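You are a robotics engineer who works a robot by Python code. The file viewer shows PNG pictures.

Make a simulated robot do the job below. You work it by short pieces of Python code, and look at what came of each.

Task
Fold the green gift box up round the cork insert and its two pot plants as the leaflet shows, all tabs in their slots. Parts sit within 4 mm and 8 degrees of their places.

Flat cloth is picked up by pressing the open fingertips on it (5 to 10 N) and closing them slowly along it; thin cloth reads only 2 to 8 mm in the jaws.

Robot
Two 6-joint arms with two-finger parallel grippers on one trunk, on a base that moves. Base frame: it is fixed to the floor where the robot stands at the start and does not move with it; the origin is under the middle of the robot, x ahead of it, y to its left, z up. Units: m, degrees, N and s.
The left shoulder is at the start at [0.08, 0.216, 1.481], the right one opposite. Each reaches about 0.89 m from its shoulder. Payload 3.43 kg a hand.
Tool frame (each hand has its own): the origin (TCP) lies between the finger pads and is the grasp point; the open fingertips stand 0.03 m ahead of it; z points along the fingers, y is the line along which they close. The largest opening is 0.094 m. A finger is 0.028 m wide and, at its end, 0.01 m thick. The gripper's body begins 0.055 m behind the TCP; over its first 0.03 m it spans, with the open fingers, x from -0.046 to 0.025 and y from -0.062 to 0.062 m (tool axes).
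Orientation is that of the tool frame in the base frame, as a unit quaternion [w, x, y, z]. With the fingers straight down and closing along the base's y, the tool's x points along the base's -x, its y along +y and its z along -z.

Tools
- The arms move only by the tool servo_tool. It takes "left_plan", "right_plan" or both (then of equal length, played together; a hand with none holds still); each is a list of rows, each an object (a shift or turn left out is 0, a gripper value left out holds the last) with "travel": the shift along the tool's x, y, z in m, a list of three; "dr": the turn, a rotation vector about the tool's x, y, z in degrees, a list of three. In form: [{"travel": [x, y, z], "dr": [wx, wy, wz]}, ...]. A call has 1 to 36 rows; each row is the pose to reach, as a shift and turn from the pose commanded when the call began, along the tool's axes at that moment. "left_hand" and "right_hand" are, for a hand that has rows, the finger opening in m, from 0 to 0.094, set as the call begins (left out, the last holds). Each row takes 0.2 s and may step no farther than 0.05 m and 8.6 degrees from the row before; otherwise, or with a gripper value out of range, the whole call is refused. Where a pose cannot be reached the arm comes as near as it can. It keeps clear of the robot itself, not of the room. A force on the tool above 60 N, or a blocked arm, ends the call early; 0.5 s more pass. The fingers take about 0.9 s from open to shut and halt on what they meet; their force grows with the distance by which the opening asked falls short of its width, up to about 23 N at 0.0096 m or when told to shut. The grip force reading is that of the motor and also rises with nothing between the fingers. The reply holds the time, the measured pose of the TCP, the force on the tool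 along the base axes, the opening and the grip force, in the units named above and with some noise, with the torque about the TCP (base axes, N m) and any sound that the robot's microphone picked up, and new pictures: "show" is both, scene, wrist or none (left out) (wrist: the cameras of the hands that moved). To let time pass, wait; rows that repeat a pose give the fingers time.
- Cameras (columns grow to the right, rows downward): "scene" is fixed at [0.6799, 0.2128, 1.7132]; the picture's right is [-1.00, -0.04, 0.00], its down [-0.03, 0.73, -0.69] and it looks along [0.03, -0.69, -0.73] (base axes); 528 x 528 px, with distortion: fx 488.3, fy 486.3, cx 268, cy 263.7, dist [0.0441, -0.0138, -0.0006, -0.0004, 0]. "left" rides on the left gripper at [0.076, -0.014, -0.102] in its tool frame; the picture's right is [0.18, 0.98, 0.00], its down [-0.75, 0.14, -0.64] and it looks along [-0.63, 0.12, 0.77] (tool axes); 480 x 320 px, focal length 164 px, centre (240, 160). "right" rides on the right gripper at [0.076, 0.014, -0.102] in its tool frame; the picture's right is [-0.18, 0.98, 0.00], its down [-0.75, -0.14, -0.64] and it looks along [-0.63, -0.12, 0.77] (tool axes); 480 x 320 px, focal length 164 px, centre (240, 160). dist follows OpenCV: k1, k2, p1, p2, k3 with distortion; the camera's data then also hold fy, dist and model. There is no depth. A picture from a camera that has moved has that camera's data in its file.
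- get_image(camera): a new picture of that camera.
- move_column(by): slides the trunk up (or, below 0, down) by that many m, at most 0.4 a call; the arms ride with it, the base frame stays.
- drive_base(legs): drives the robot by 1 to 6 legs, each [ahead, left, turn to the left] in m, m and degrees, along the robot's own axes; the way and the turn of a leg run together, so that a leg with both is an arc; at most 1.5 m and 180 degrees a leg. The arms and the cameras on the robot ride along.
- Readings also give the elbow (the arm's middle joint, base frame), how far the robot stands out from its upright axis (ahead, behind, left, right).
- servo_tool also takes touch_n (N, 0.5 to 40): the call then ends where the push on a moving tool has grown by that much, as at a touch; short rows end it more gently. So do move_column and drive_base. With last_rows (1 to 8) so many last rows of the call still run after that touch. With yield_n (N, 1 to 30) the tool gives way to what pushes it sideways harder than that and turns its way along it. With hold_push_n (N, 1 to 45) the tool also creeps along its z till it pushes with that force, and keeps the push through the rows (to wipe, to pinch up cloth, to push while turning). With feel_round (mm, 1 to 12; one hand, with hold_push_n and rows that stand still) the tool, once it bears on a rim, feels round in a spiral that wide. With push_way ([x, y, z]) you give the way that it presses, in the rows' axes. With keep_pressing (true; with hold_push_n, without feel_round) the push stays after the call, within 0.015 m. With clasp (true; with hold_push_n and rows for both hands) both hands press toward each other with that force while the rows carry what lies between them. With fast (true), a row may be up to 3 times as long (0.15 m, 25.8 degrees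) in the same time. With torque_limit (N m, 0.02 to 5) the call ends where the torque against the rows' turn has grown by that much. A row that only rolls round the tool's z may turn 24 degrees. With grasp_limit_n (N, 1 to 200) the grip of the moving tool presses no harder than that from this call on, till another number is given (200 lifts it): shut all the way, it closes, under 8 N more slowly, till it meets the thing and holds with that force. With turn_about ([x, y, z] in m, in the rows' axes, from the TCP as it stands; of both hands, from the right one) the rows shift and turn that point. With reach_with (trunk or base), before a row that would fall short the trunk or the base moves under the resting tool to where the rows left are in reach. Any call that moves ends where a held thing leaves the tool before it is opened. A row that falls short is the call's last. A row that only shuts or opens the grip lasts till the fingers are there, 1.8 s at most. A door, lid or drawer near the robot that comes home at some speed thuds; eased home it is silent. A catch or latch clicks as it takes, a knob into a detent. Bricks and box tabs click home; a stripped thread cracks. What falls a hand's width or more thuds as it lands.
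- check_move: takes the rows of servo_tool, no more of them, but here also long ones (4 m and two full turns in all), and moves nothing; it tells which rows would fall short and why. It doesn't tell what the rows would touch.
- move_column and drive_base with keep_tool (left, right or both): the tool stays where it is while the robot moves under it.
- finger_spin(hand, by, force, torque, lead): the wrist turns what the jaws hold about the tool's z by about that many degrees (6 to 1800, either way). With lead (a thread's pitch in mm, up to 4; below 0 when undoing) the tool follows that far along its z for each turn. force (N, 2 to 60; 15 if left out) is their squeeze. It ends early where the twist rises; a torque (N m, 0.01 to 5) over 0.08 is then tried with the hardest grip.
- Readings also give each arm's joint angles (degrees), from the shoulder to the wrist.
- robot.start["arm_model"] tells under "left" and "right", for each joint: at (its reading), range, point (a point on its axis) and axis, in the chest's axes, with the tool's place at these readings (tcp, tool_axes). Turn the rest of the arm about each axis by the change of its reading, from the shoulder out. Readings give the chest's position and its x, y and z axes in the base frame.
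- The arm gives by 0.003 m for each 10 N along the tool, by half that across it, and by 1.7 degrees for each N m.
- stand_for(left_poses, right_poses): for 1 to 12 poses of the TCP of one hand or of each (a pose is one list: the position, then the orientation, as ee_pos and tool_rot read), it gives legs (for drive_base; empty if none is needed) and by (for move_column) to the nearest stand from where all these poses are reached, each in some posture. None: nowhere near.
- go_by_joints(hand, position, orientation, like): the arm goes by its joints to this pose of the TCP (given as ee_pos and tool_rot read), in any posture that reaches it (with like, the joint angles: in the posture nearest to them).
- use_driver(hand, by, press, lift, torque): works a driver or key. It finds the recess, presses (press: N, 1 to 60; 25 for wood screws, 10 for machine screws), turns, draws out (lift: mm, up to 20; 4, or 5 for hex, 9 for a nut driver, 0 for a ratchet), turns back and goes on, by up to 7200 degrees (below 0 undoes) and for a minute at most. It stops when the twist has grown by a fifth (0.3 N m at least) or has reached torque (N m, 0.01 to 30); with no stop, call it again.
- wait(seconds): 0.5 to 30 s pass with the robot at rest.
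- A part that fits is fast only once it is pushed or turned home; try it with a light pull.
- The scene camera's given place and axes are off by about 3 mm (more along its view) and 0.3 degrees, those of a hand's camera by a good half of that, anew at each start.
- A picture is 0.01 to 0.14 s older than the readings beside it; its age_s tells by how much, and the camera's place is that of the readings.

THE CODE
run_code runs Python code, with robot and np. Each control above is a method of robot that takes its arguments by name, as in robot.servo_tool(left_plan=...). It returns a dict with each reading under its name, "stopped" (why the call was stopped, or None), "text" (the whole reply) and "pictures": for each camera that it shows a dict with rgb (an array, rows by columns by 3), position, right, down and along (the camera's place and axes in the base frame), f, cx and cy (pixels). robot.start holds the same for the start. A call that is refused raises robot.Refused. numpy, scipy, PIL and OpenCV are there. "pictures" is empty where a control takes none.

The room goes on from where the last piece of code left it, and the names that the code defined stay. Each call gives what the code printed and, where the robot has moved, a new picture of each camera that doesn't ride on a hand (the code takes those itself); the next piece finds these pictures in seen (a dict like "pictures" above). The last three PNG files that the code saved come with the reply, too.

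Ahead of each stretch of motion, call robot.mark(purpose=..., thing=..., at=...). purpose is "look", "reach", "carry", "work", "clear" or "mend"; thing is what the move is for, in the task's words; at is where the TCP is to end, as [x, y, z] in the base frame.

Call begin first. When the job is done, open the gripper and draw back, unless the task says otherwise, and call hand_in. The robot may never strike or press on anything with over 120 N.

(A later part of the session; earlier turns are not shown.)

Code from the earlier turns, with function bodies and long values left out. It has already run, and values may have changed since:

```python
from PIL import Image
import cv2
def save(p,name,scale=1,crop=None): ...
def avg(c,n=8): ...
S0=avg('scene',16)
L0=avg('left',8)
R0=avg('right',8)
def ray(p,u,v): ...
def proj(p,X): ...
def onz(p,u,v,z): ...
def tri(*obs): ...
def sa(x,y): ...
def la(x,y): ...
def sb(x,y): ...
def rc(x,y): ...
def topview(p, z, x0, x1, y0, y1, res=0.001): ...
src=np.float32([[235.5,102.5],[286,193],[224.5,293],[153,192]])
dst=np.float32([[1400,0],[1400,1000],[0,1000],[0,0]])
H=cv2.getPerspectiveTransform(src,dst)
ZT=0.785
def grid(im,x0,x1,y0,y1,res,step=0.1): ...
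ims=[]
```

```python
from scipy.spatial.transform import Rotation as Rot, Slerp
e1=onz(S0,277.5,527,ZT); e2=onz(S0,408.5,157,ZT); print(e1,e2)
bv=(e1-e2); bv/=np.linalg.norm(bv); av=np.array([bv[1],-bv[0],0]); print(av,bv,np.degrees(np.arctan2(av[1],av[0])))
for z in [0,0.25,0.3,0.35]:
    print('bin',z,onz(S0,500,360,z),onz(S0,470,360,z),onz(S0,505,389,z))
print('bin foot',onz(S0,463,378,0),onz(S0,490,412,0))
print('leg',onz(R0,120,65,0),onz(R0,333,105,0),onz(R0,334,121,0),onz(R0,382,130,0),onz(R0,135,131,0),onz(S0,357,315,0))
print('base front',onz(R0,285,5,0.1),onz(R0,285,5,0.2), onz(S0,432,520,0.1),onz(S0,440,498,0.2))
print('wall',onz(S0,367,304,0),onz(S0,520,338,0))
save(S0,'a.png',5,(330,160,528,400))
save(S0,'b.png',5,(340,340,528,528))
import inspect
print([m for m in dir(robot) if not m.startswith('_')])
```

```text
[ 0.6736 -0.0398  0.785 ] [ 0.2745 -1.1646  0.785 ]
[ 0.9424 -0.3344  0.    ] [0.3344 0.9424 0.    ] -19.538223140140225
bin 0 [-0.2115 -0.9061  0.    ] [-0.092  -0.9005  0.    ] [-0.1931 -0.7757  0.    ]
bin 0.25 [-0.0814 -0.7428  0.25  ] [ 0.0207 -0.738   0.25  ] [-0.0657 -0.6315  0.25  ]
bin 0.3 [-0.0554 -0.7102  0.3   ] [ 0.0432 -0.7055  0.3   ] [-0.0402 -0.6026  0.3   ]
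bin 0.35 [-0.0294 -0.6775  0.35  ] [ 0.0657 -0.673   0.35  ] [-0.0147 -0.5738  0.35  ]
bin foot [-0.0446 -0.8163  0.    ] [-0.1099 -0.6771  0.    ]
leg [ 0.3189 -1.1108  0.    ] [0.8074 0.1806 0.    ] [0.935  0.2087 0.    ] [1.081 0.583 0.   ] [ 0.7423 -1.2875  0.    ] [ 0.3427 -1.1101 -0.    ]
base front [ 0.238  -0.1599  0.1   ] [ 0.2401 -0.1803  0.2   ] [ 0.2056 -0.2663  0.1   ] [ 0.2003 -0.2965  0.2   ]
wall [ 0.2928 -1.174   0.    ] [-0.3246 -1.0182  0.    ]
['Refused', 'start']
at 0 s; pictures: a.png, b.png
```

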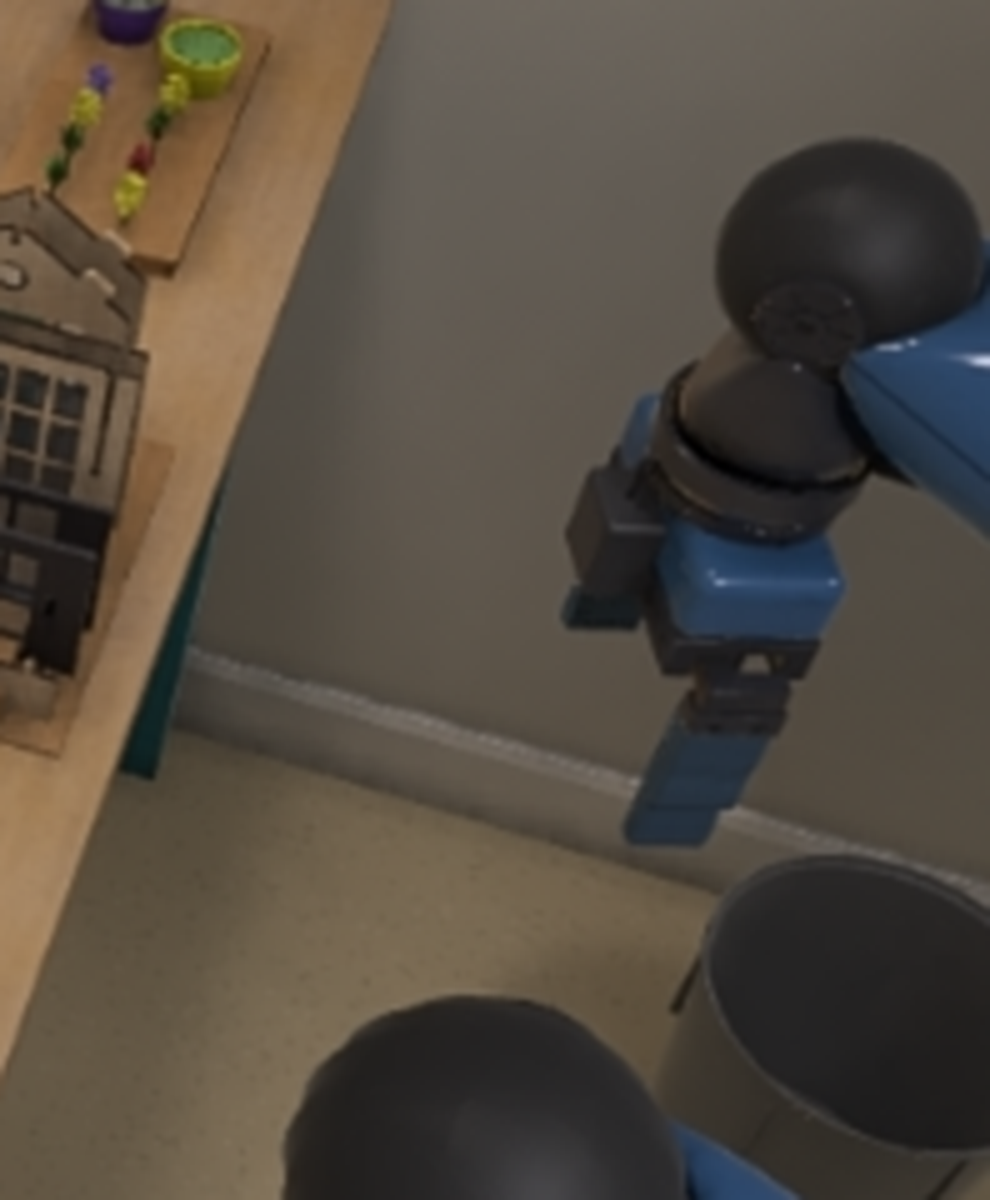

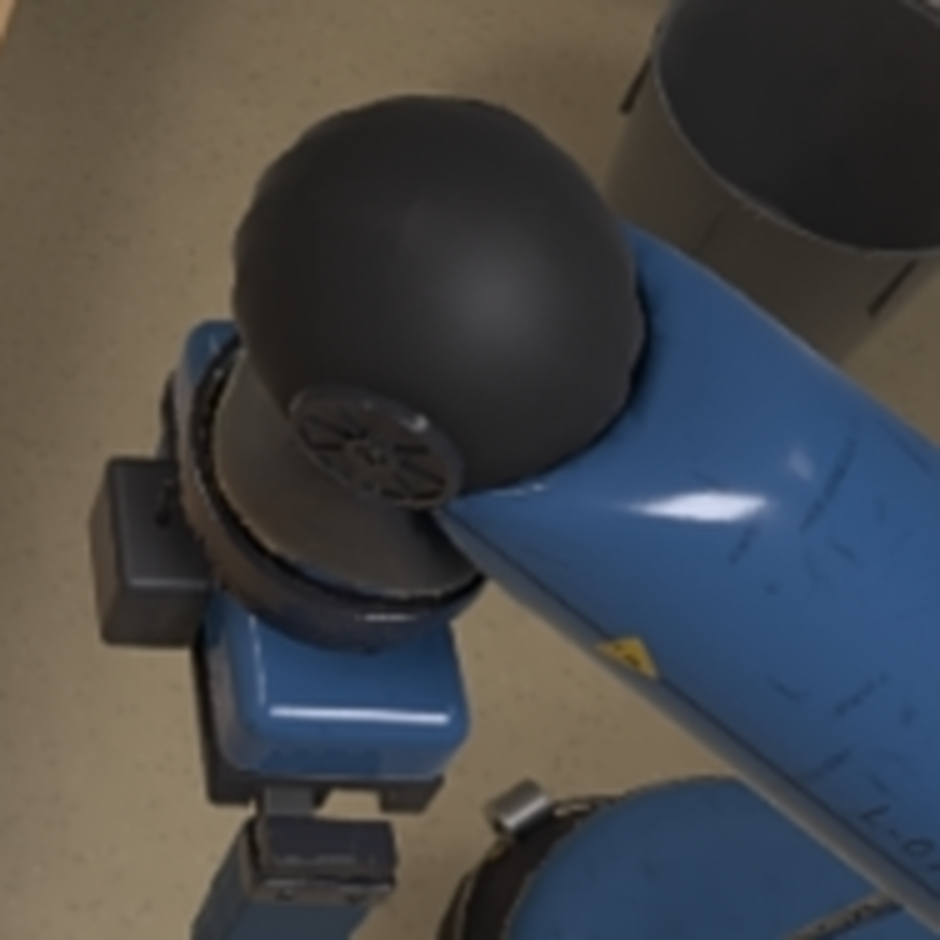

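```python
from scipy.optimize import least_squares
HD=np.radians(-19.5)
RT=Rot.from_euler('z',HD).as_matrix()   # table axes in world
OT=np.array([0.640,-0.390,ZT])          # near the box floor's middle
def T(P): return (np.asarray(P,float)-OT)@RT
def W(p): return np.asarray(p,float)@RT.T+OT
def onplane(p,u,v,n,d):  # table-frame plane n.x=d
    o,r=ray(p,u,v); o=T(o); r=r@RT; n=np.array(n,float)
    return o+r*(d-o@n)/(r@n)
def onh(p,u,v,h): return onplane(p,u,v,[0,0,1],h)
print('edge',T(e1),T(e2),'robot',T([0,0,0]),'bin',T([-0.06,-0.72,0]))
br=onh(S0,195.5,324,0); bl=onh(S0,77,506,0); tr=onplane(S0,115.5,223.5,[0,1,0],br[1]); print('leaf',br,bl,tr)
ln=np.cross(bl-br,tr-br); ln/=np.linalg.norm(ln); print(ln)
for nm,(u,v) in dict(ic1=(80,288),ic2=(90,279),p1=(82,314),p2=(89,310),s7=(118,340),s8=(145,302),top=(157,348)).items(): print(nm,onplane(S0,u,v,ln,ln@br))
gl=onh(S0,224.5,293,0); gr=onh(S0,286,193,0); gt=onplane(S0,153,192,[0,1,0],gl[1]); print('gh leaf',gl,gr,gt)
print('rack',onh(*sb(160,895),0),onh(*sb(512,1005),0),onh(*sb(625,700),0))
print('rack peak',T(tri(sb(487,437),rc(562,780))[0]))
print('rack dark panel', onh(*sb(525,925),0.01), onh(*sb(205,840),0.01))
q=onh(*sb(525,925),0.01); print(onplane(*sb(547,803),[0,1,0],q[1]),onplane(*sb(210,712),[0,1,0],q[1]))
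print('ridge',onh(*sb(502,968),0.003),onh(*sb(192,875),0.003))
for nm,(u,v) in dict(pink=(177,295),purple=(287.5,222.5),red=(301.5,201),yellow=(339,143.5)).items(): print(nm,onh(S0,u,v,0.025))
print('cork',onh(*sb(372,290),0.02),onh(*sb(378,349),0.02))
print('finial',onh(*sa(267,470),0.003),'bench',onh(*sa(302,575),0),onh(*sa(180,777),0))
for s in [(858,344),(773,564),(601,521),(712,279),(340,158),(205,381),(609,691),(822,187)]: print(onh(*sa(*s),0.002))
AM=robot.start['arm_model']
def fk(hand,q,full=False):
    m=AM[hand]; R=np.eye(3); t=np.zeros(3); pts=[]
    for i in range(7):
        p=np.array(m['point'][i]); pts.append(R@p+t)
        if i==2: continue
        ax=np.array(m['axis'][i]); ax=ax/np.linalg.norm(ax)
        Ri=Rot.from_rotvec(ax*np.radians(q[i]-m['at'][i])).as_matrix()
        t=t+R@(p-Ri@p); R=R@Ri
    P=R@np.array(m['tcp'])+t; Rt=R@np.array(m['tool_axes']).T
    return (P,Rt,pts) if full else (P,Rt)
```

```text
edge [-0.0852  0.3413  0.    ] [-0.086  -0.8522  0.    ] robot [-0.7335  0.154  -0.785 ] bin [-0.5497 -0.5447 -0.785 ]
leaf [0.2472 0.0109 0.    ] [0.2553 0.4393 0.    ] [0.3953 0.0109 0.2661]
[ 0.8737 -0.0165 -0.4862]
ic1 [0.3805 0.1603 0.2345]
ic2 [0.3787 0.1333 0.2322]
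p1 [0.3631 0.1921 0.2023]
p2 [0.3603 0.1769 0.1976]
s7 [0.3174 0.176  0.1205]
s8 [0.3174 0.0754 0.124 ]
top [0.2741 0.1248 0.0445]
gh leaf [ 0.2249 -0.1     0.    ] [ 0.2214 -0.5277  0.    ] [ 0.3741 -0.1     0.2716]
rack [ 0.1223 -0.1568  0.    ] [-0.0597 -0.1548 -0.    ] [-0.0589 -0.378   0.    ]
rack peak [ 0.0297 -0.3578  0.1704]
rack dark panel [-0.0531 -0.197   0.01  ] [ 0.1116 -0.1912  0.01  ]
[-0.0532 -0.197   0.0983] [ 0.113 -0.197  0.096]
ridge [-0.0493 -0.1726  0.003 ] [ 0.1114 -0.1726  0.003 ]
pink [ 0.3173 -0.0338  0.025 ]
purple [ 0.1618 -0.3771  0.025 ]
red [ 0.1565 -0.4798  0.025 ]
yellow [ 0.1393 -0.8076  0.025 ]
cork [ 0.1763 -0.6561  0.02  ] [ 0.1538 -0.5994  0.02  ]
finial [0.1812 0.1014 0.003 ] bench [0.1451 0.1402 0.    ] [0.15  0.238 0.   ]
[-0.0379 -0.0581  0.002 ]
[-0.0383  0.0625  0.002 ]
[0.0369 0.0704 0.002 ]
[ 0.0362 -0.0677  0.002 ]
[ 0.2288 -0.0689  0.002 ]
[0.2286 0.0699 0.002 ]
[0.0049 0.1421 0.002 ]
[ 0.0056 -0.1388  0.002 ]
at 0 s; pictures: none, as the robot has not moved
```

```python
def leg_to(st,a,b,hd=0):
    x,y,h=st['robot x, y, heading']; tgt=W([a,b,0]); th=HD+np.radians(hd)-np.radians(h)
    d=Rot.from_euler('z',-np.radians(h)).apply([tgt[0]-x,tgt[1]-y,0])[:2]
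    V=np.eye(2) if abs(th)<1e-4 else np.array([[np.sin(th),-(1-np.cos(th))],[1-np.cos(th),np.sin(th)]])/th
    l=np.linalg.solve(V,d); return [float(l[0]),float(l[1]),float(np.degrees(th))]
lg=leg_to(robot.start,-0.38,-0.055); print(lg)
robot.mark(purpose='reach',thing='green gift box and cork insert',at=W([0.151,-0.075,0.29]).tolist())
st=robot.drive_base(legs=[lg]); print(st['text'])
L1=avg('left',6); R1=avg('right',6)
save(L1,'l.png',2.5); save(R1,'r.png',2.5)
```

```text
[0.3129167442756619, -0.26662359071349123, -19.599999999999998]
time: 3.2
left_ee_pos: [0.7602, -0.5065, 1.0771]
left_tool_rot: [-0.001, 0.168, 0.986, 0.001]
left_contact_force: [-0.1, -0.8, 0.4]
left_ft_torque: [0.01, 0.0, 0.03]
left_finger_gap: 0.0942
left_grasp_force: 0.0
left_joint angles: [-27.6, 28.6, 0.0, 86.4, 0.0, -115.1, 27.5]
left_elbow: [0.5554, -0.2821, 1.1816]
right_ee_pos: [0.4586, -0.7828, 1.0103]
right_tool_rot: [-0.001, 0.17, 0.986, -0.001]
right_contact_force: [0.2, 0.4, 1.2]
right_ft_torque: [-0.01, 0.0, 0.01]
right_finger_gap: 0.0941
right_grasp_force: 0.1
right_joint angles: [32.9, -5.7, 0.0, 120.5, -0.1, -114.6, -32.9]
right_elbow: [0.2694, -0.5413, 1.1179]
trunk travel left (down, up): [-0.813, 0.027]
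robot x, y, heading: [0.2662, -0.3117, -19.4]
stands out: [0.586, 0.377, 0.382, 0.445]
chest position: [0.2673, -0.3119, 1.4805]
chest axes: [[0.9436, -0.331, -0.0017], [0.331, 0.9436, 0.0013], [0.0012, -0.0018, 1.0]]
at 3 s; pictures: scene, l.png, r.png
```

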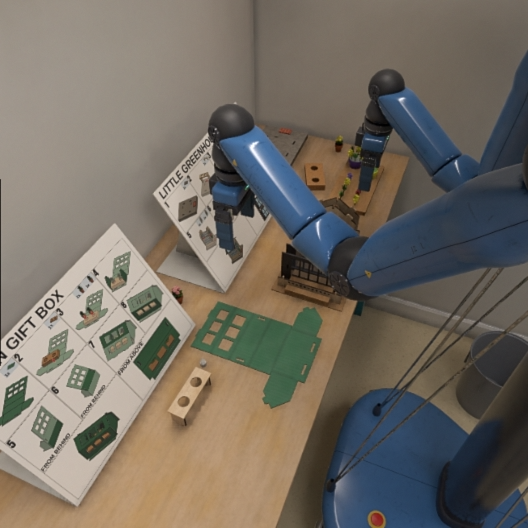

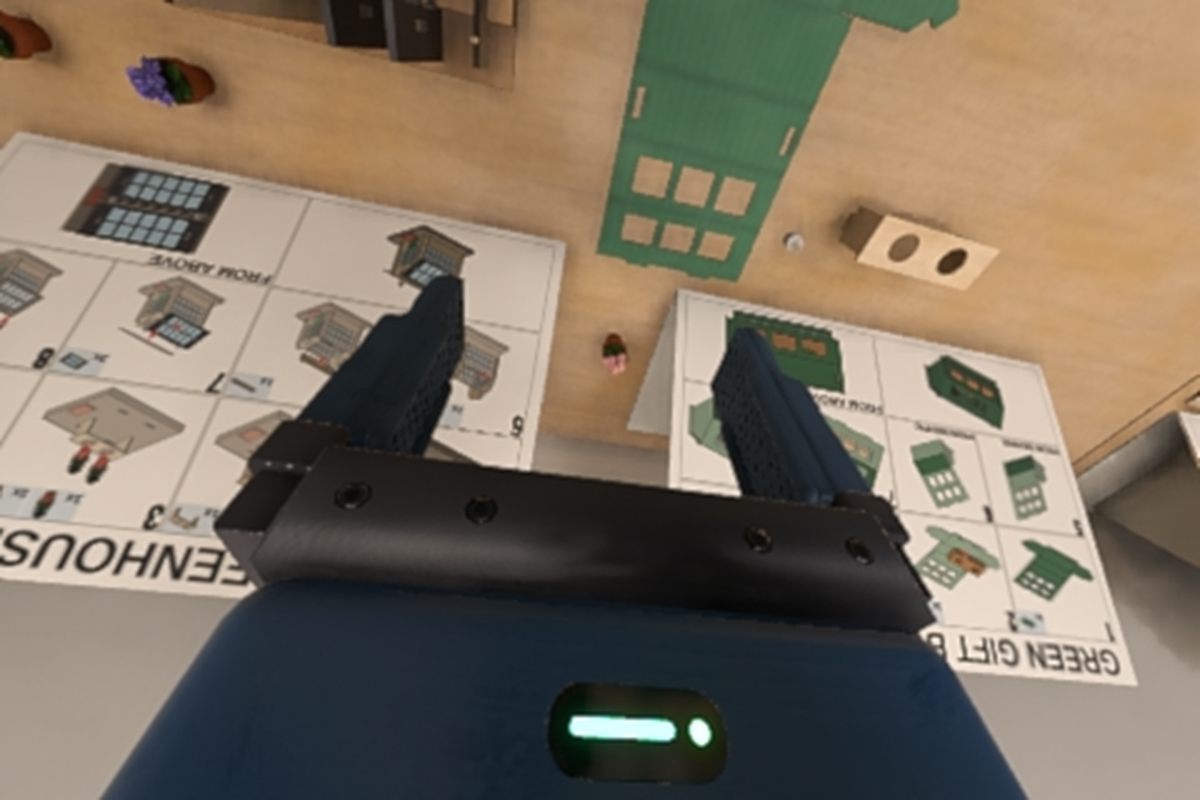

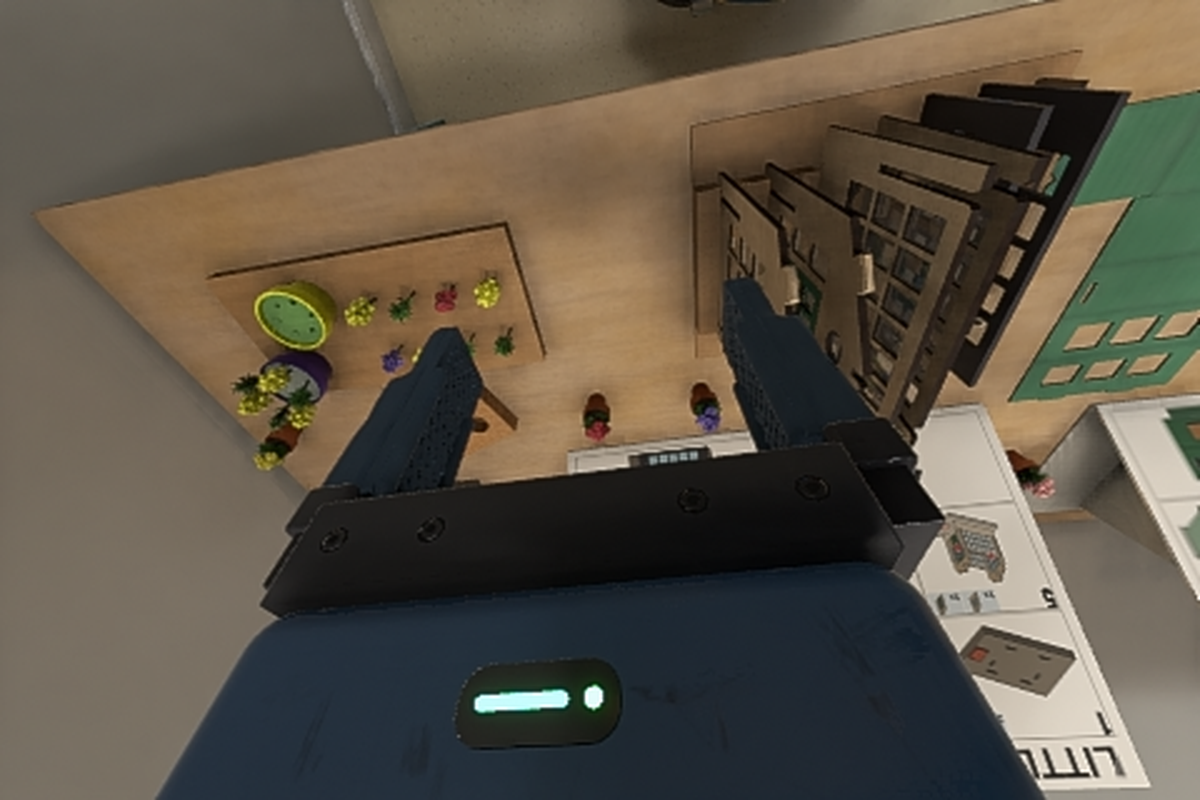

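```python
r=robot.get_image(camera='left'); print([k for k in r.keys()]); print(r['text'])
def q2R(q): return Rot.from_quat([q[1],q[2],q[3],q[0]]).as_matrix()
def R2q(R):
    x,y,z,w=Rot.from_matrix(R).as_quat(); return [float(w),float(x),float(y),float(z)]
def pose(st,h): return T(st[h+'_ee_pos']), RT.T@q2R(st[h+'_tool_rot'])
DOWN=np.array([[-1,0,0],[0,1,0],[0,0,-1.]])
def rx(d): return Rot.from_euler('x',d,degrees=True).as_matrix()
def ry(d): return Rot.from_euler('y',d,degrees=True).as_matrix()
def rz(d): return Rot.from_euler('z',d,degrees=True).as_matrix()
def rows_from(p0,R0_,poses):
    out=[];prev=np.zeros(3)
    for p,R in poses:
        rv=Rot.from_matrix(R0_.T@R).as_rotvec()
        out.append({'travel':[float(x) for x in R0_.T@(np.array(p)-p0)],'dr':[float(x) for x in np.degrees(rv)]})
    return out
p0,Rl=pose(st,'left'); print(p0,Rl)
Rleaf=ry(-61)@DOWN; print(Rleaf)
c=robot.check_move(left_plan=rows_from(p0,Rl,[([0.25,0.1,0.3],ry(-35)@DOWN),([0.342,0.174,0.288],Rleaf)])); print(c['text'])
save(L1,'a.png',10,(0,145,90,215))
```

```text
['stopped', 'text', 'taken', 'pictures']
taken
[ 0.1522 -0.0697  0.2921] [[-1.     -0.0028 -0.0023]
 [-0.0028  1.      0.0016]
 [ 0.0023  0.0016 -1.    ]]
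[[-0.4848  0.      0.8746]
 [ 0.      1.      0.    ]
 [-0.8746  0.     -0.4848]]
every row is in reach
at 3 s; pictures: scene, a.png
```

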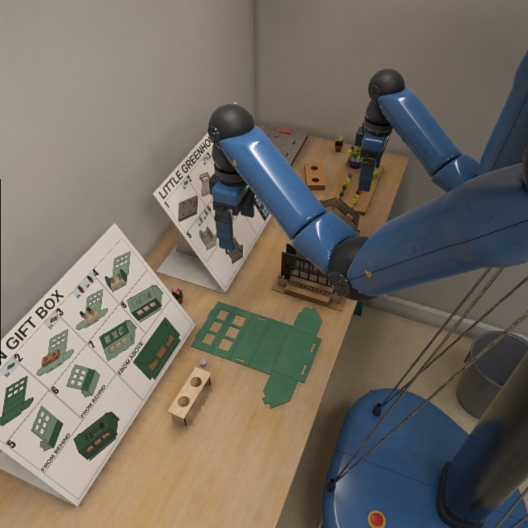

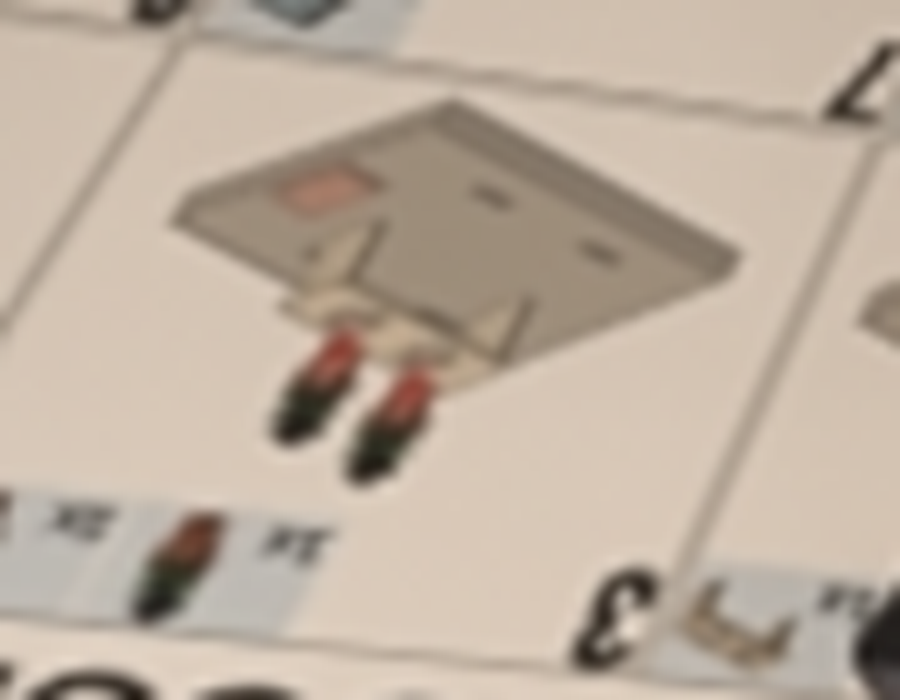

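```python
CMD={h:pose(st,h) for h in ['left','right']}
def interp(p0,R0_,wps,n=None,v=0.035,w=7.0,ease=True):
    P=[np.array(p0,float)]+[np.array(x[0],float) for x in wps]; Rs=[R0_]+[x[1] for x in wps]
    c=[max(np.linalg.norm(P[i+1]-P[i])/v,np.degrees(Rot.from_matrix(Rs[i].T@Rs[i+1]).magnitude())/w,1e-6) for i in range(len(wps))]
    s=np.concatenate([[0],np.cumsum(c)])
    if n is None: return int(max(1,np.ceil(s[-1]+(1 if ease and s[-1]>1 else 0))))
    wt=np.ones(n)
    if ease and n>2: wt[0]=wt[-1]=0.5
    ts=np.cumsum(wt)/wt.sum()*s[-1]; ts[-1]=s[-1]
    sl=Slerp(s,Rot.from_matrix(np.array(Rs))); P=np.array(P)
    return [(np.array([np.interp(t,s,P[:,k]) for k in range(3)]),sl(t).as_matrix()) for t in ts]
def rep(s,hs=('left','right')):
    for h in hs:
        p,R=pose(s,h)
        print(h,'p',p,'err',(p-CMD[h][0])*1000,'rot err %.1f'%np.degrees(Rot.from_matrix(CMD[h][1].T@R).magnitude()),'F',np.round(np.array(s[h+'_contact_force'])@RT,1),'gap',s[h+'_finger_gap'],'grip',s[h+'_grasp_force'],'q',s[h+'_joint angles'])
    known=set(robot.start.keys())
    print('t',s['time'],'stopped',s['stopped'],'chest',T(s['chest position']),{k:v for k,v in s.items() if k not in known})
def move(left=None,right=None,v=0.035,w=7.0,n=None,ease=True,hold=0,check=False,quiet=False,raw=False,**kw):
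    global st
    wp={h:x for h,x in (('left',left),('right',right)) if x is not None}
    if raw: ps=wp
    else:
        if n is None: n=max(interp(*CMD[h],wp[h],None,v,w,ease) for h in wp)
        ps={h:interp(*CMD[h],wp[h],n,v,w,ease) for h in wp}
    args={h+'_plan':rows_from(*CMD[h],list(ps[h])+[ps[h][-1]]*hold) for h in wp}
    if check:
        c=robot.check_move(**args); print(n,c['text']); return c
    st=robot.servo_tool(**args,**kw)
    for h in wp:
        CMD[h]=(np.array(ps[h][-1][0],float),ps[h][-1][1])
    if not quiet: rep(st,list(wp))
    for h in wp:
        if st['stopped'] or np.linalg.norm(pose(st,h)[0]-CMD[h][0])>0.008: CMD[h]=pose(st,h)
    return st
Lw=[([0.25,0.1,0.3],ry(-35)@DOWN),([0.342,0.174,0.288],Rleaf)]
Rw=[([0.02,-0.50,0.235],rz(-15)@DOWN),([0.15,-0.62,0.17],rz(-68)@DOWN)]
c=move(Lw,Rw,check=True)
if 'every row is in reach' in c['text']:
    robot.mark(purpose='look',thing='leaflet',at=W(Lw[-1][0]).tolist())
    move(Lw,Rw)
    L2=avg('left',10); R2=avg('right',6)
    Image.fromarray(L2['rgb'][::-1,::-1]).resize((1440,960),Image.LANCZOS).save('l.png'); save(R2,'r.png',2.5)
```

```text
12 every row is in reach
left p [0.3411 0.1752 0.2882] err [-0.9205  1.2041  0.2   ] rot err 0.3 F [-0.4  0.1 -0.2] gap 0.0942 grip 0.2 q [0.7, 17.2, 0.0, 84.0, 1.1, -40.0, -1.1]
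right p [ 0.1487 -0.6171  0.1735] err [-1.2935  2.9459  3.5   ] rot err 0.5 F [ 1.1 -0.2  0.2] gap 0.0941 grip 0.1 q [38.4, 38.2, 0.0, 48.4, 0.2, -86.2, 29.6]
t 6.7 stopped None chest [-0.3806 -0.0482  0.6966] {"left joints allow a turn about the tool's z of": [170.0, -170.0], "right joints allow a turn about the tool's z of": [140.0, -200.0]}
at 7 s; pictures: scene, l.png, r.png
```

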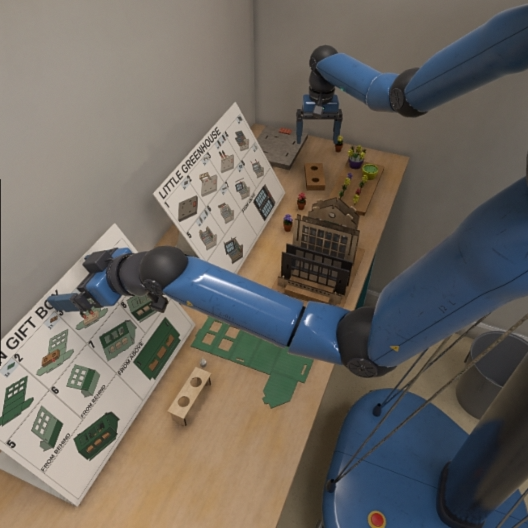

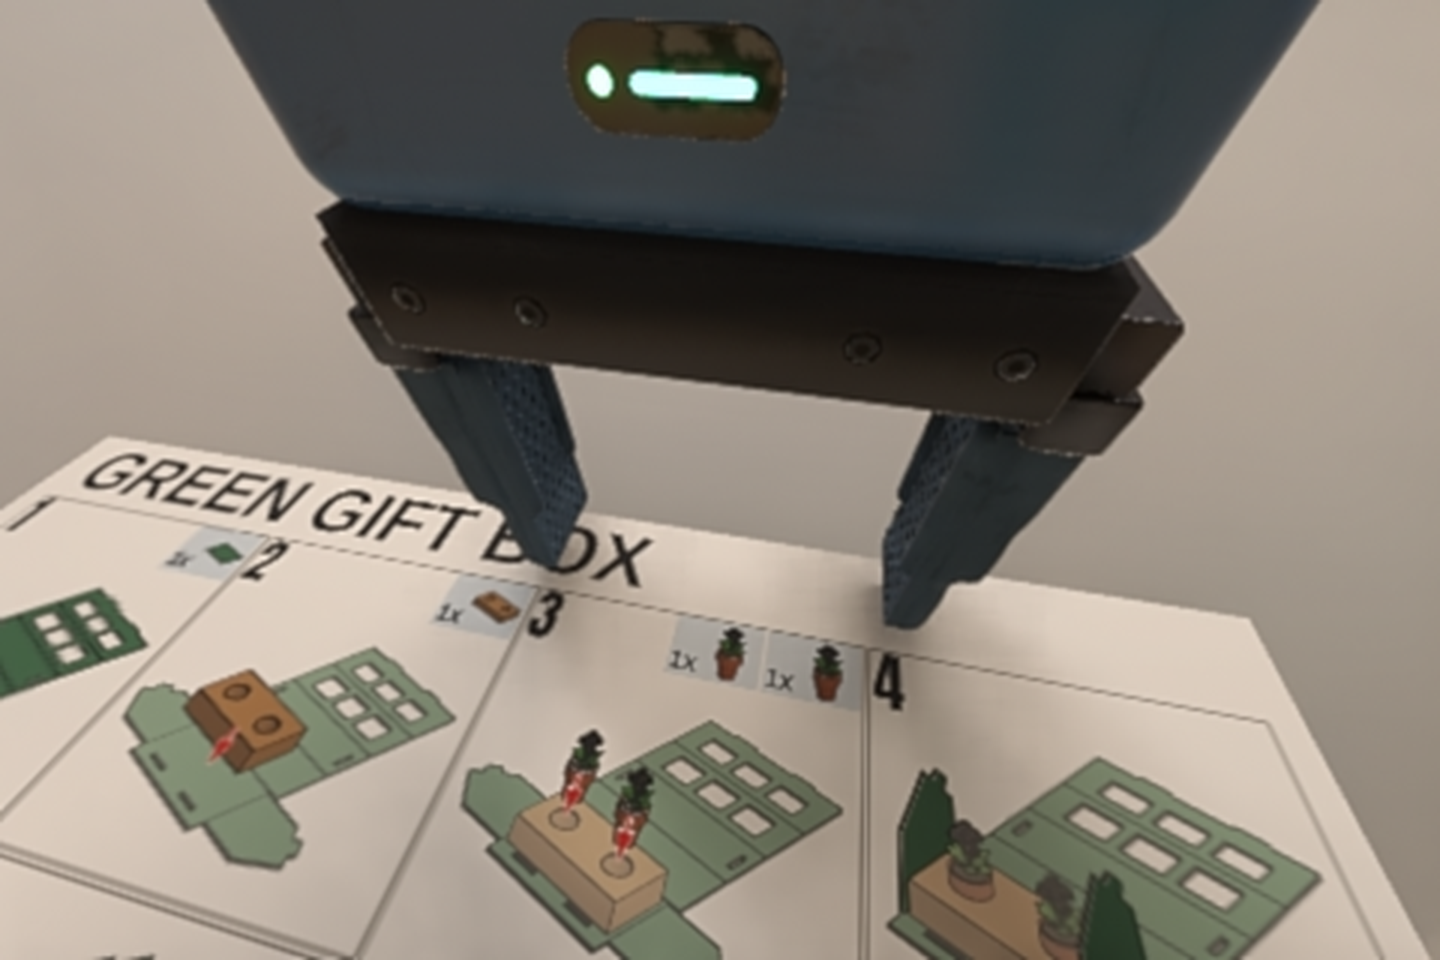

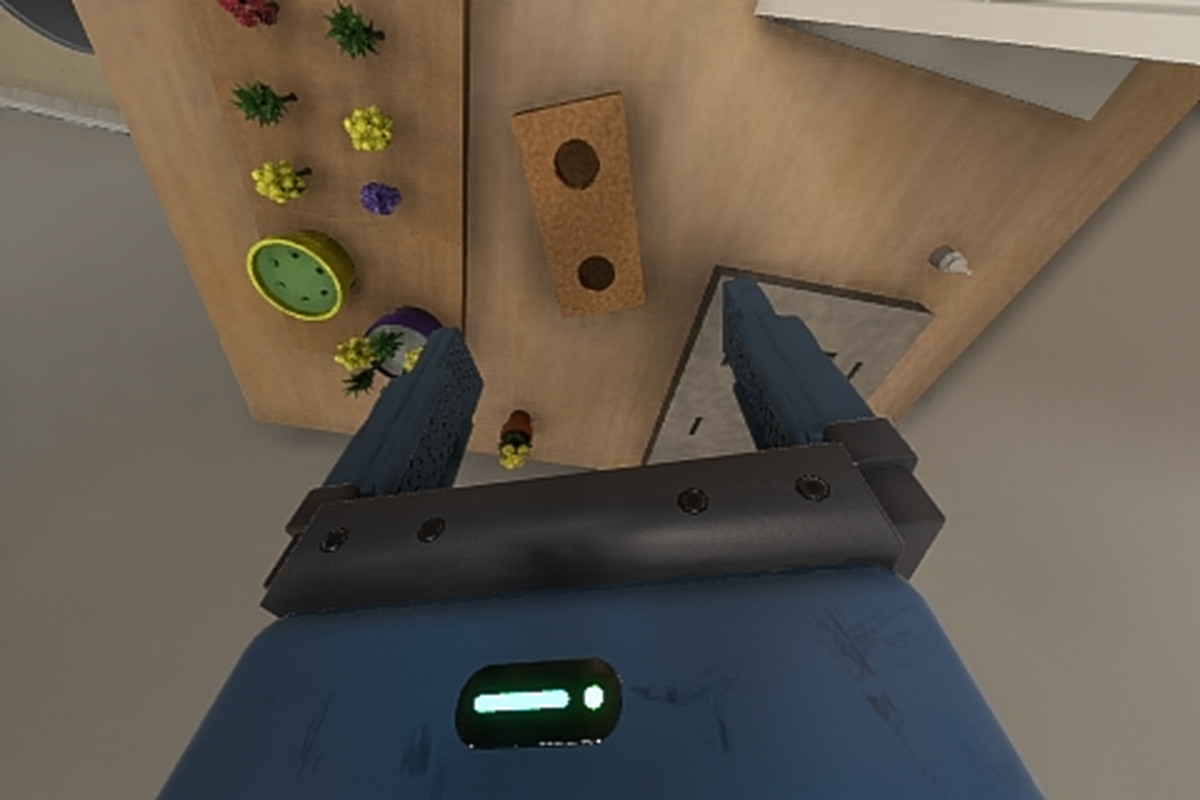

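```python
im=Image.fromarray(L2['rgb'][::-1,::-1].copy())
def boost(im,g=0.55):
    a=np.array(im).astype(float)/255; return Image.fromarray((a**g*255).astype(np.uint8))
boost(im.crop((170,200,390,320)).resize((1540,840),Image.LANCZOS)).save('a.png')
boost(im.crop((225,203,290,240)).resize((1300,740),Image.LANCZOS)).save('b.png')
a=np.array(im)
for (x,y) in [(245,211),(276,217),(197,247),(213,259),(321,278),(351,295)]: print(a[y-1:y+2,x-1:x+2].reshape(-1,3).mean(0))
save(R2,'c.png',9,(185,25,285,140))
```

```text
[45.5556 42.     37.6667]
[33.7778 30.2222 26.7778]
[42.7778 38.2222 35.1111]
[39. 36. 31.]
[61.5556 54.6667 49.2222]
[66.7778 60.8889 53.1111]
at 7 s; pictures: a.png, b.png, c.png
```

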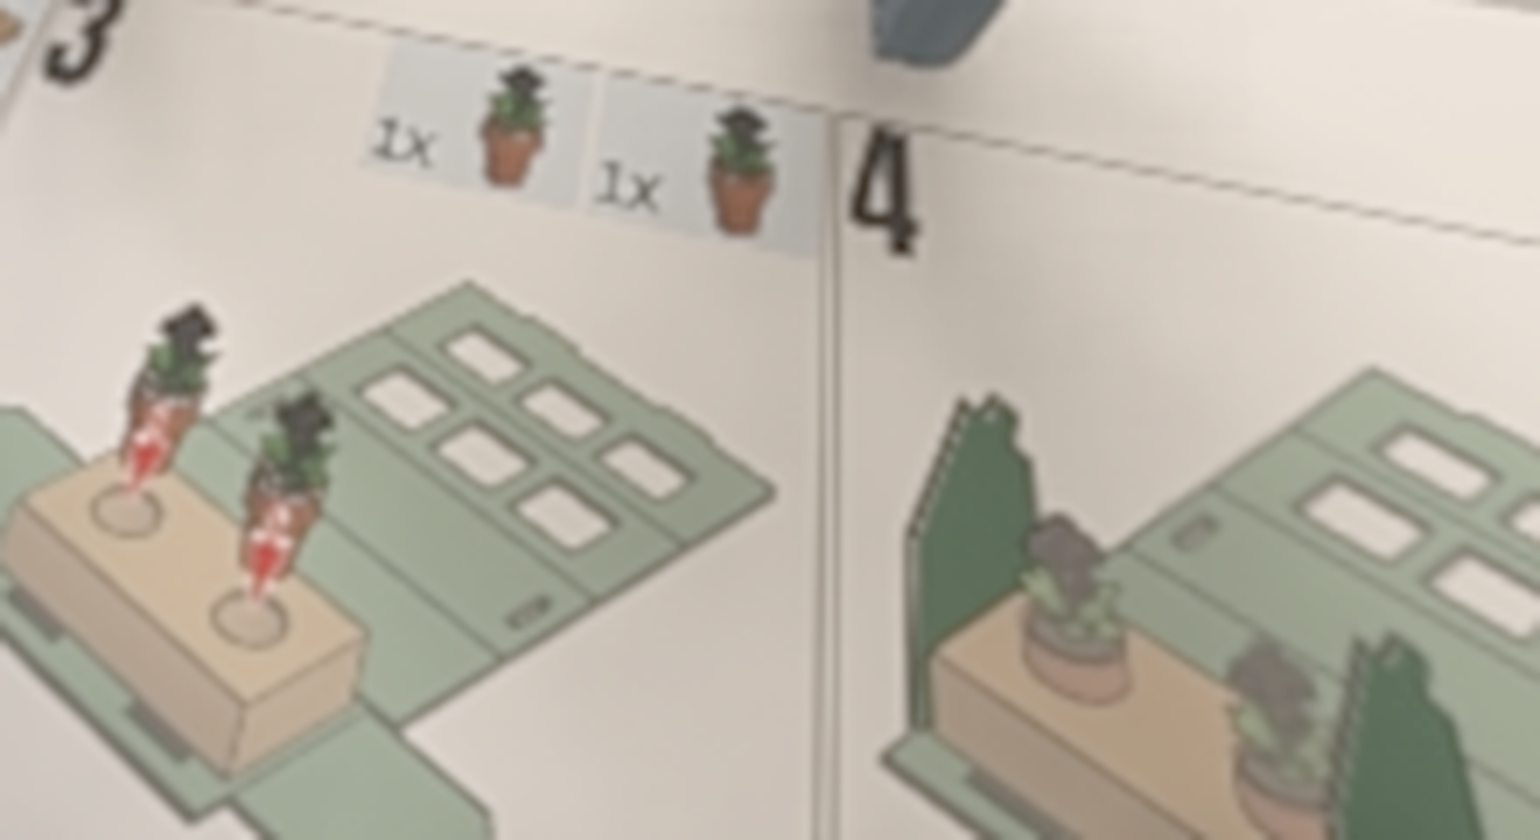

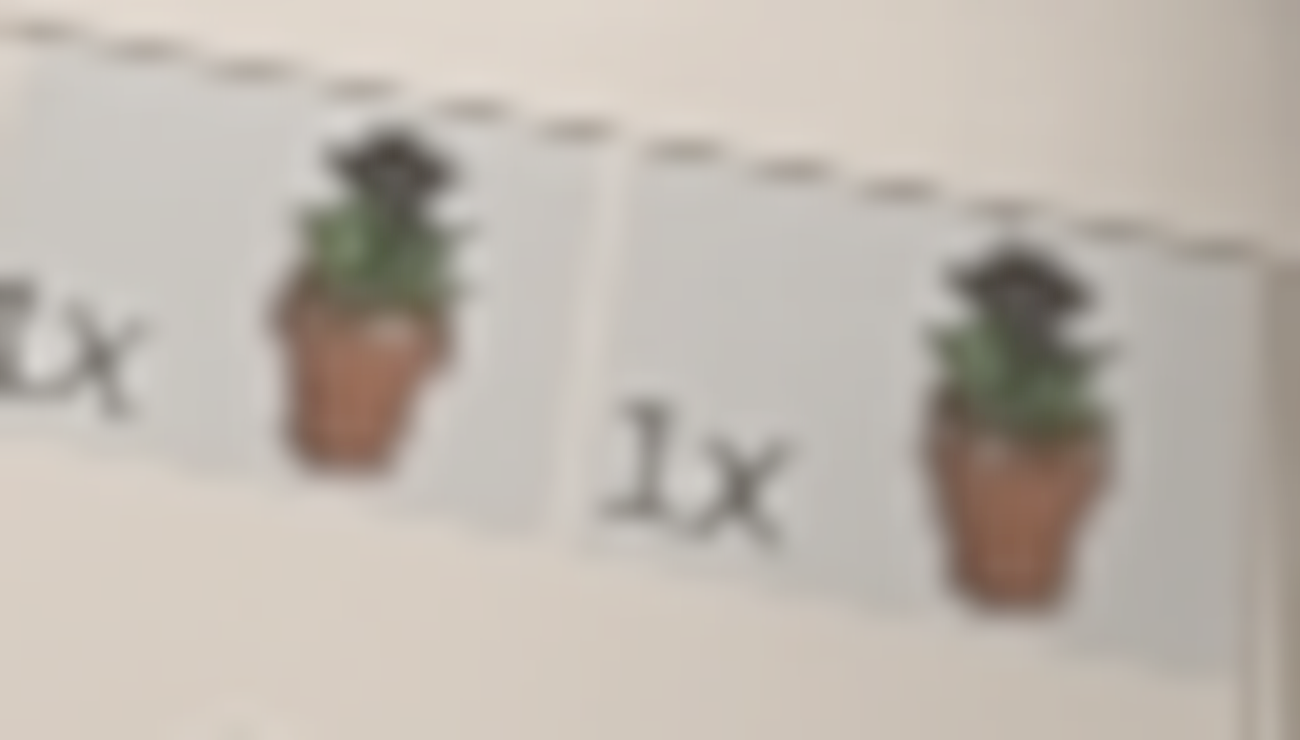

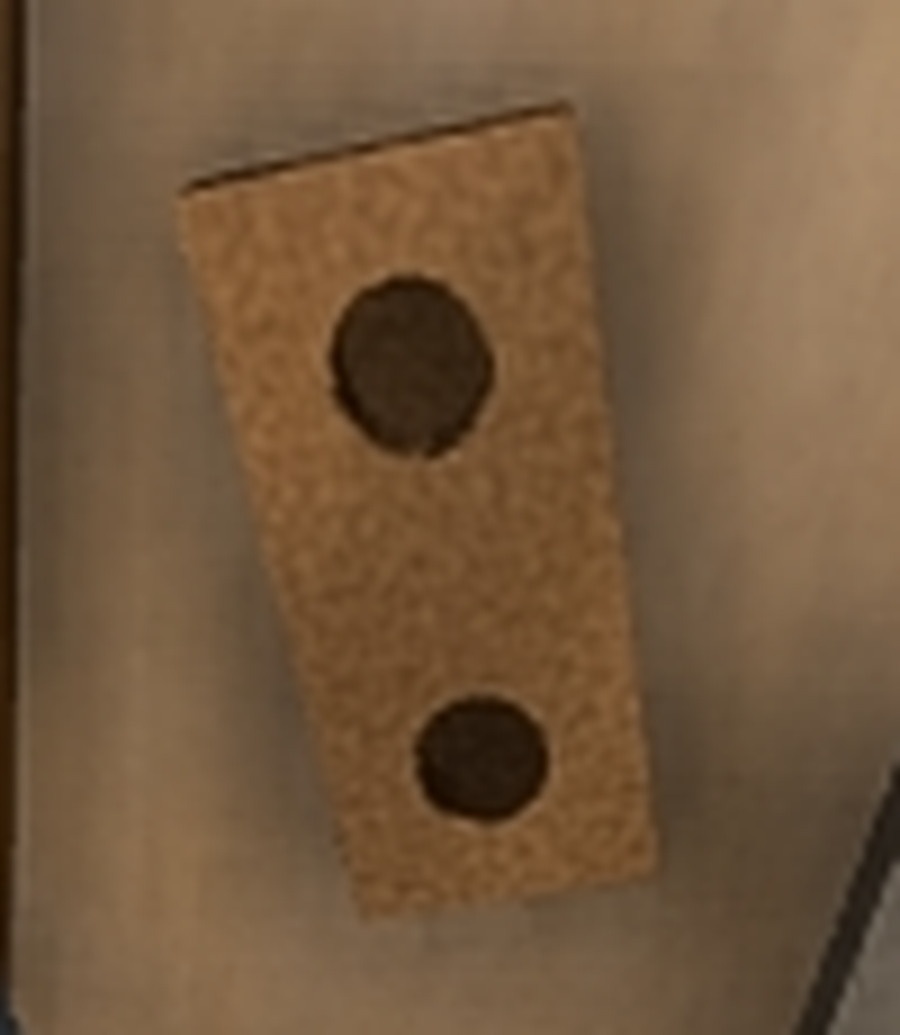

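```python
def vview(p,pt,hw=0.025,hh=0.045,res=0.00015):
    P=W(pt); o=p['position']; a=(P-o)/np.linalg.norm(P-o); r=np.cross(a,[0,0,1]); r/=np.linalg.norm(r); dn=np.cross(a,r)
    g=np.arange(-hw,hw,res); h=np.arange(-hh,hh,res)
    G,Hh=np.meshgrid(g,h); Q=P+G.reshape(-1,1)*r+Hh.reshape(-1,1)*dn
    uv=proj(p,Q).reshape(len(h),len(g),2).astype(np.float32)
    print('elev',round(np.degrees(np.arcsin(-a[2])),1),'dist',round(np.linalg.norm(P-o),3))
    return cv2.remap(p['rgb'],uv[...,0],uv[...,1],cv2.INTER_CUBIC)
pots=dict(pink=[0.3173,-0.0338,0.028],purple=[0.1618,-0.3771,0.028],red=[0.1565,-0.4798,0.028],yellow=[0.1393,-0.8076,0.028])
r1=np.hstack([vview(L1,pots['pink']),vview(L1,pots['purple']),vview(L1,pots['red']),vview(R2,pots['yellow'])])
r2=np.hstack([vview(R1,pots[k]) for k in pots])
boost(Image.fromarray(np.vstack([r1,r2])),0.7).save('a.png')
def r2c(x,y): return (R2,185+x/9-.5,25+y/9-.5)
for s,r_ in [((372,290),(482,760)),((378,349),(412,367)),((335,376),(573,111)),((426,374),(178,198)),((328,266),(660,876)),((413,265),(362,920))]:
    X,e=tri(sb(*s),r2c(*r_)); print(T(X),e,onh(*r2c(*r_),0.02))
```

```text
elev 56.3 dist 0.439
elev 50.0 dist 0.477
elev 42.0 dist 0.546
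elev 43.1 dist 0.364
elev 27.4 dist 0.653
elev 46.8 dist 0.412
elev 46.9 dist 0.411
elev 32.7 dist 0.556
[ 0.1616 -0.6388  0.0353] [0.0096, 0.0096] [ 0.1537 -0.6482  0.02  ]
[ 0.1401 -0.5835  0.035 ] [0.0091, 0.0091] [ 0.1313 -0.5891  0.02  ]
[ 0.1563 -0.5509  0.032 ] [0.0091, 0.0091] [ 0.1482 -0.5537  0.02  ]
[ 0.106  -0.569   0.0377] [0.009, 0.009] [ 0.0949 -0.5747  0.02  ]
[ 0.1979 -0.6585  0.0288] [0.0086, 0.0086] [ 0.1914 -0.6639  0.02  ]
[ 0.1453 -0.6685  0.0406] [0.0094, 0.0094] [ 0.1371 -0.6844  0.02  ]
at 7 s; pictures: a.png
```

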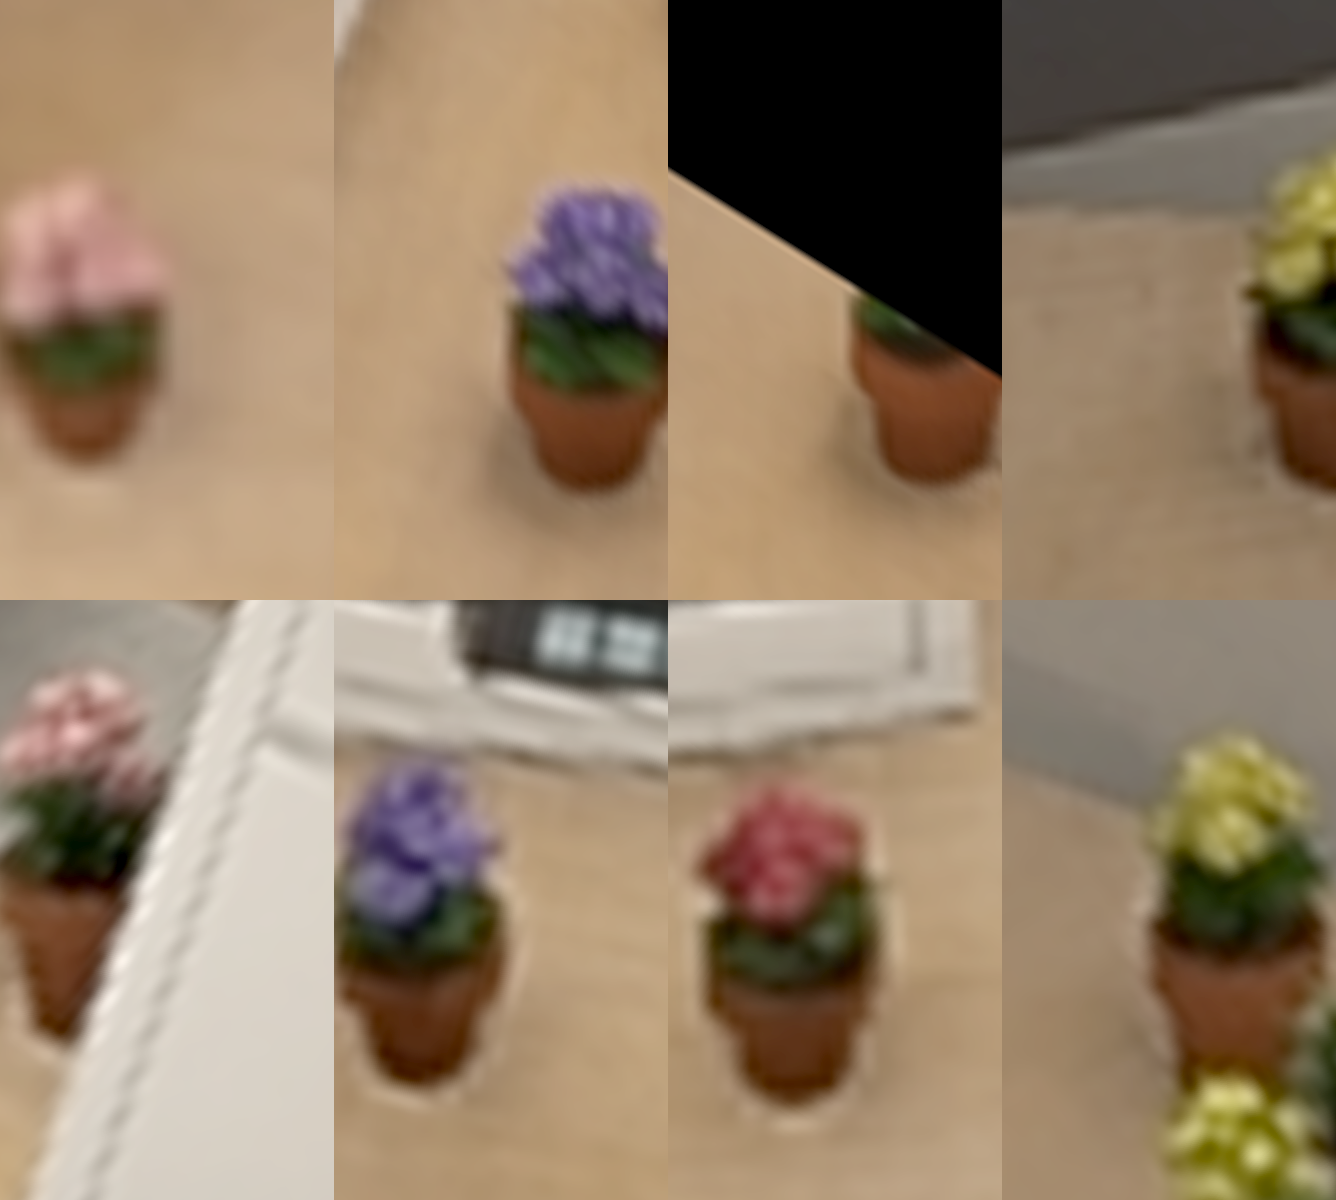

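```python
def avgf(c,n):
    return np.mean([robot.get_image(camera=c)['pictures'][c]['rgb'].astype(float) for _ in range(n)],0)
A=avgf('left',30)[::-1,::-1]
wh=A[235:245,300:320].reshape(-1,3).mean(0); print(wh)
B=A/wh*wh.mean()
def chroma(B,k=5,g=0.6):
    y=B.mean(2,keepdims=True); C=255*(y/255)**g+(B-y)*k
    return Image.fromarray(np.clip(C,0,255).astype(np.uint8))
chroma(B).crop((170,190,390,320)).resize((1540,910),Image.BICUBIC).save('a.png')
As=avgf('scene',30); whs=As[365:372,118:126].reshape(-1,3).mean(0); print(whs)
chroma(As/whs*whs.mean(),3).crop((60,280,190,470)).resize((780,1140),Image.BICUBIC).save('b.png')
```

```text
[151.6518 138.965  124.3425]
[135.4935 127.6262 119.4821]
at 7 s; pictures: a.png, b.png
```

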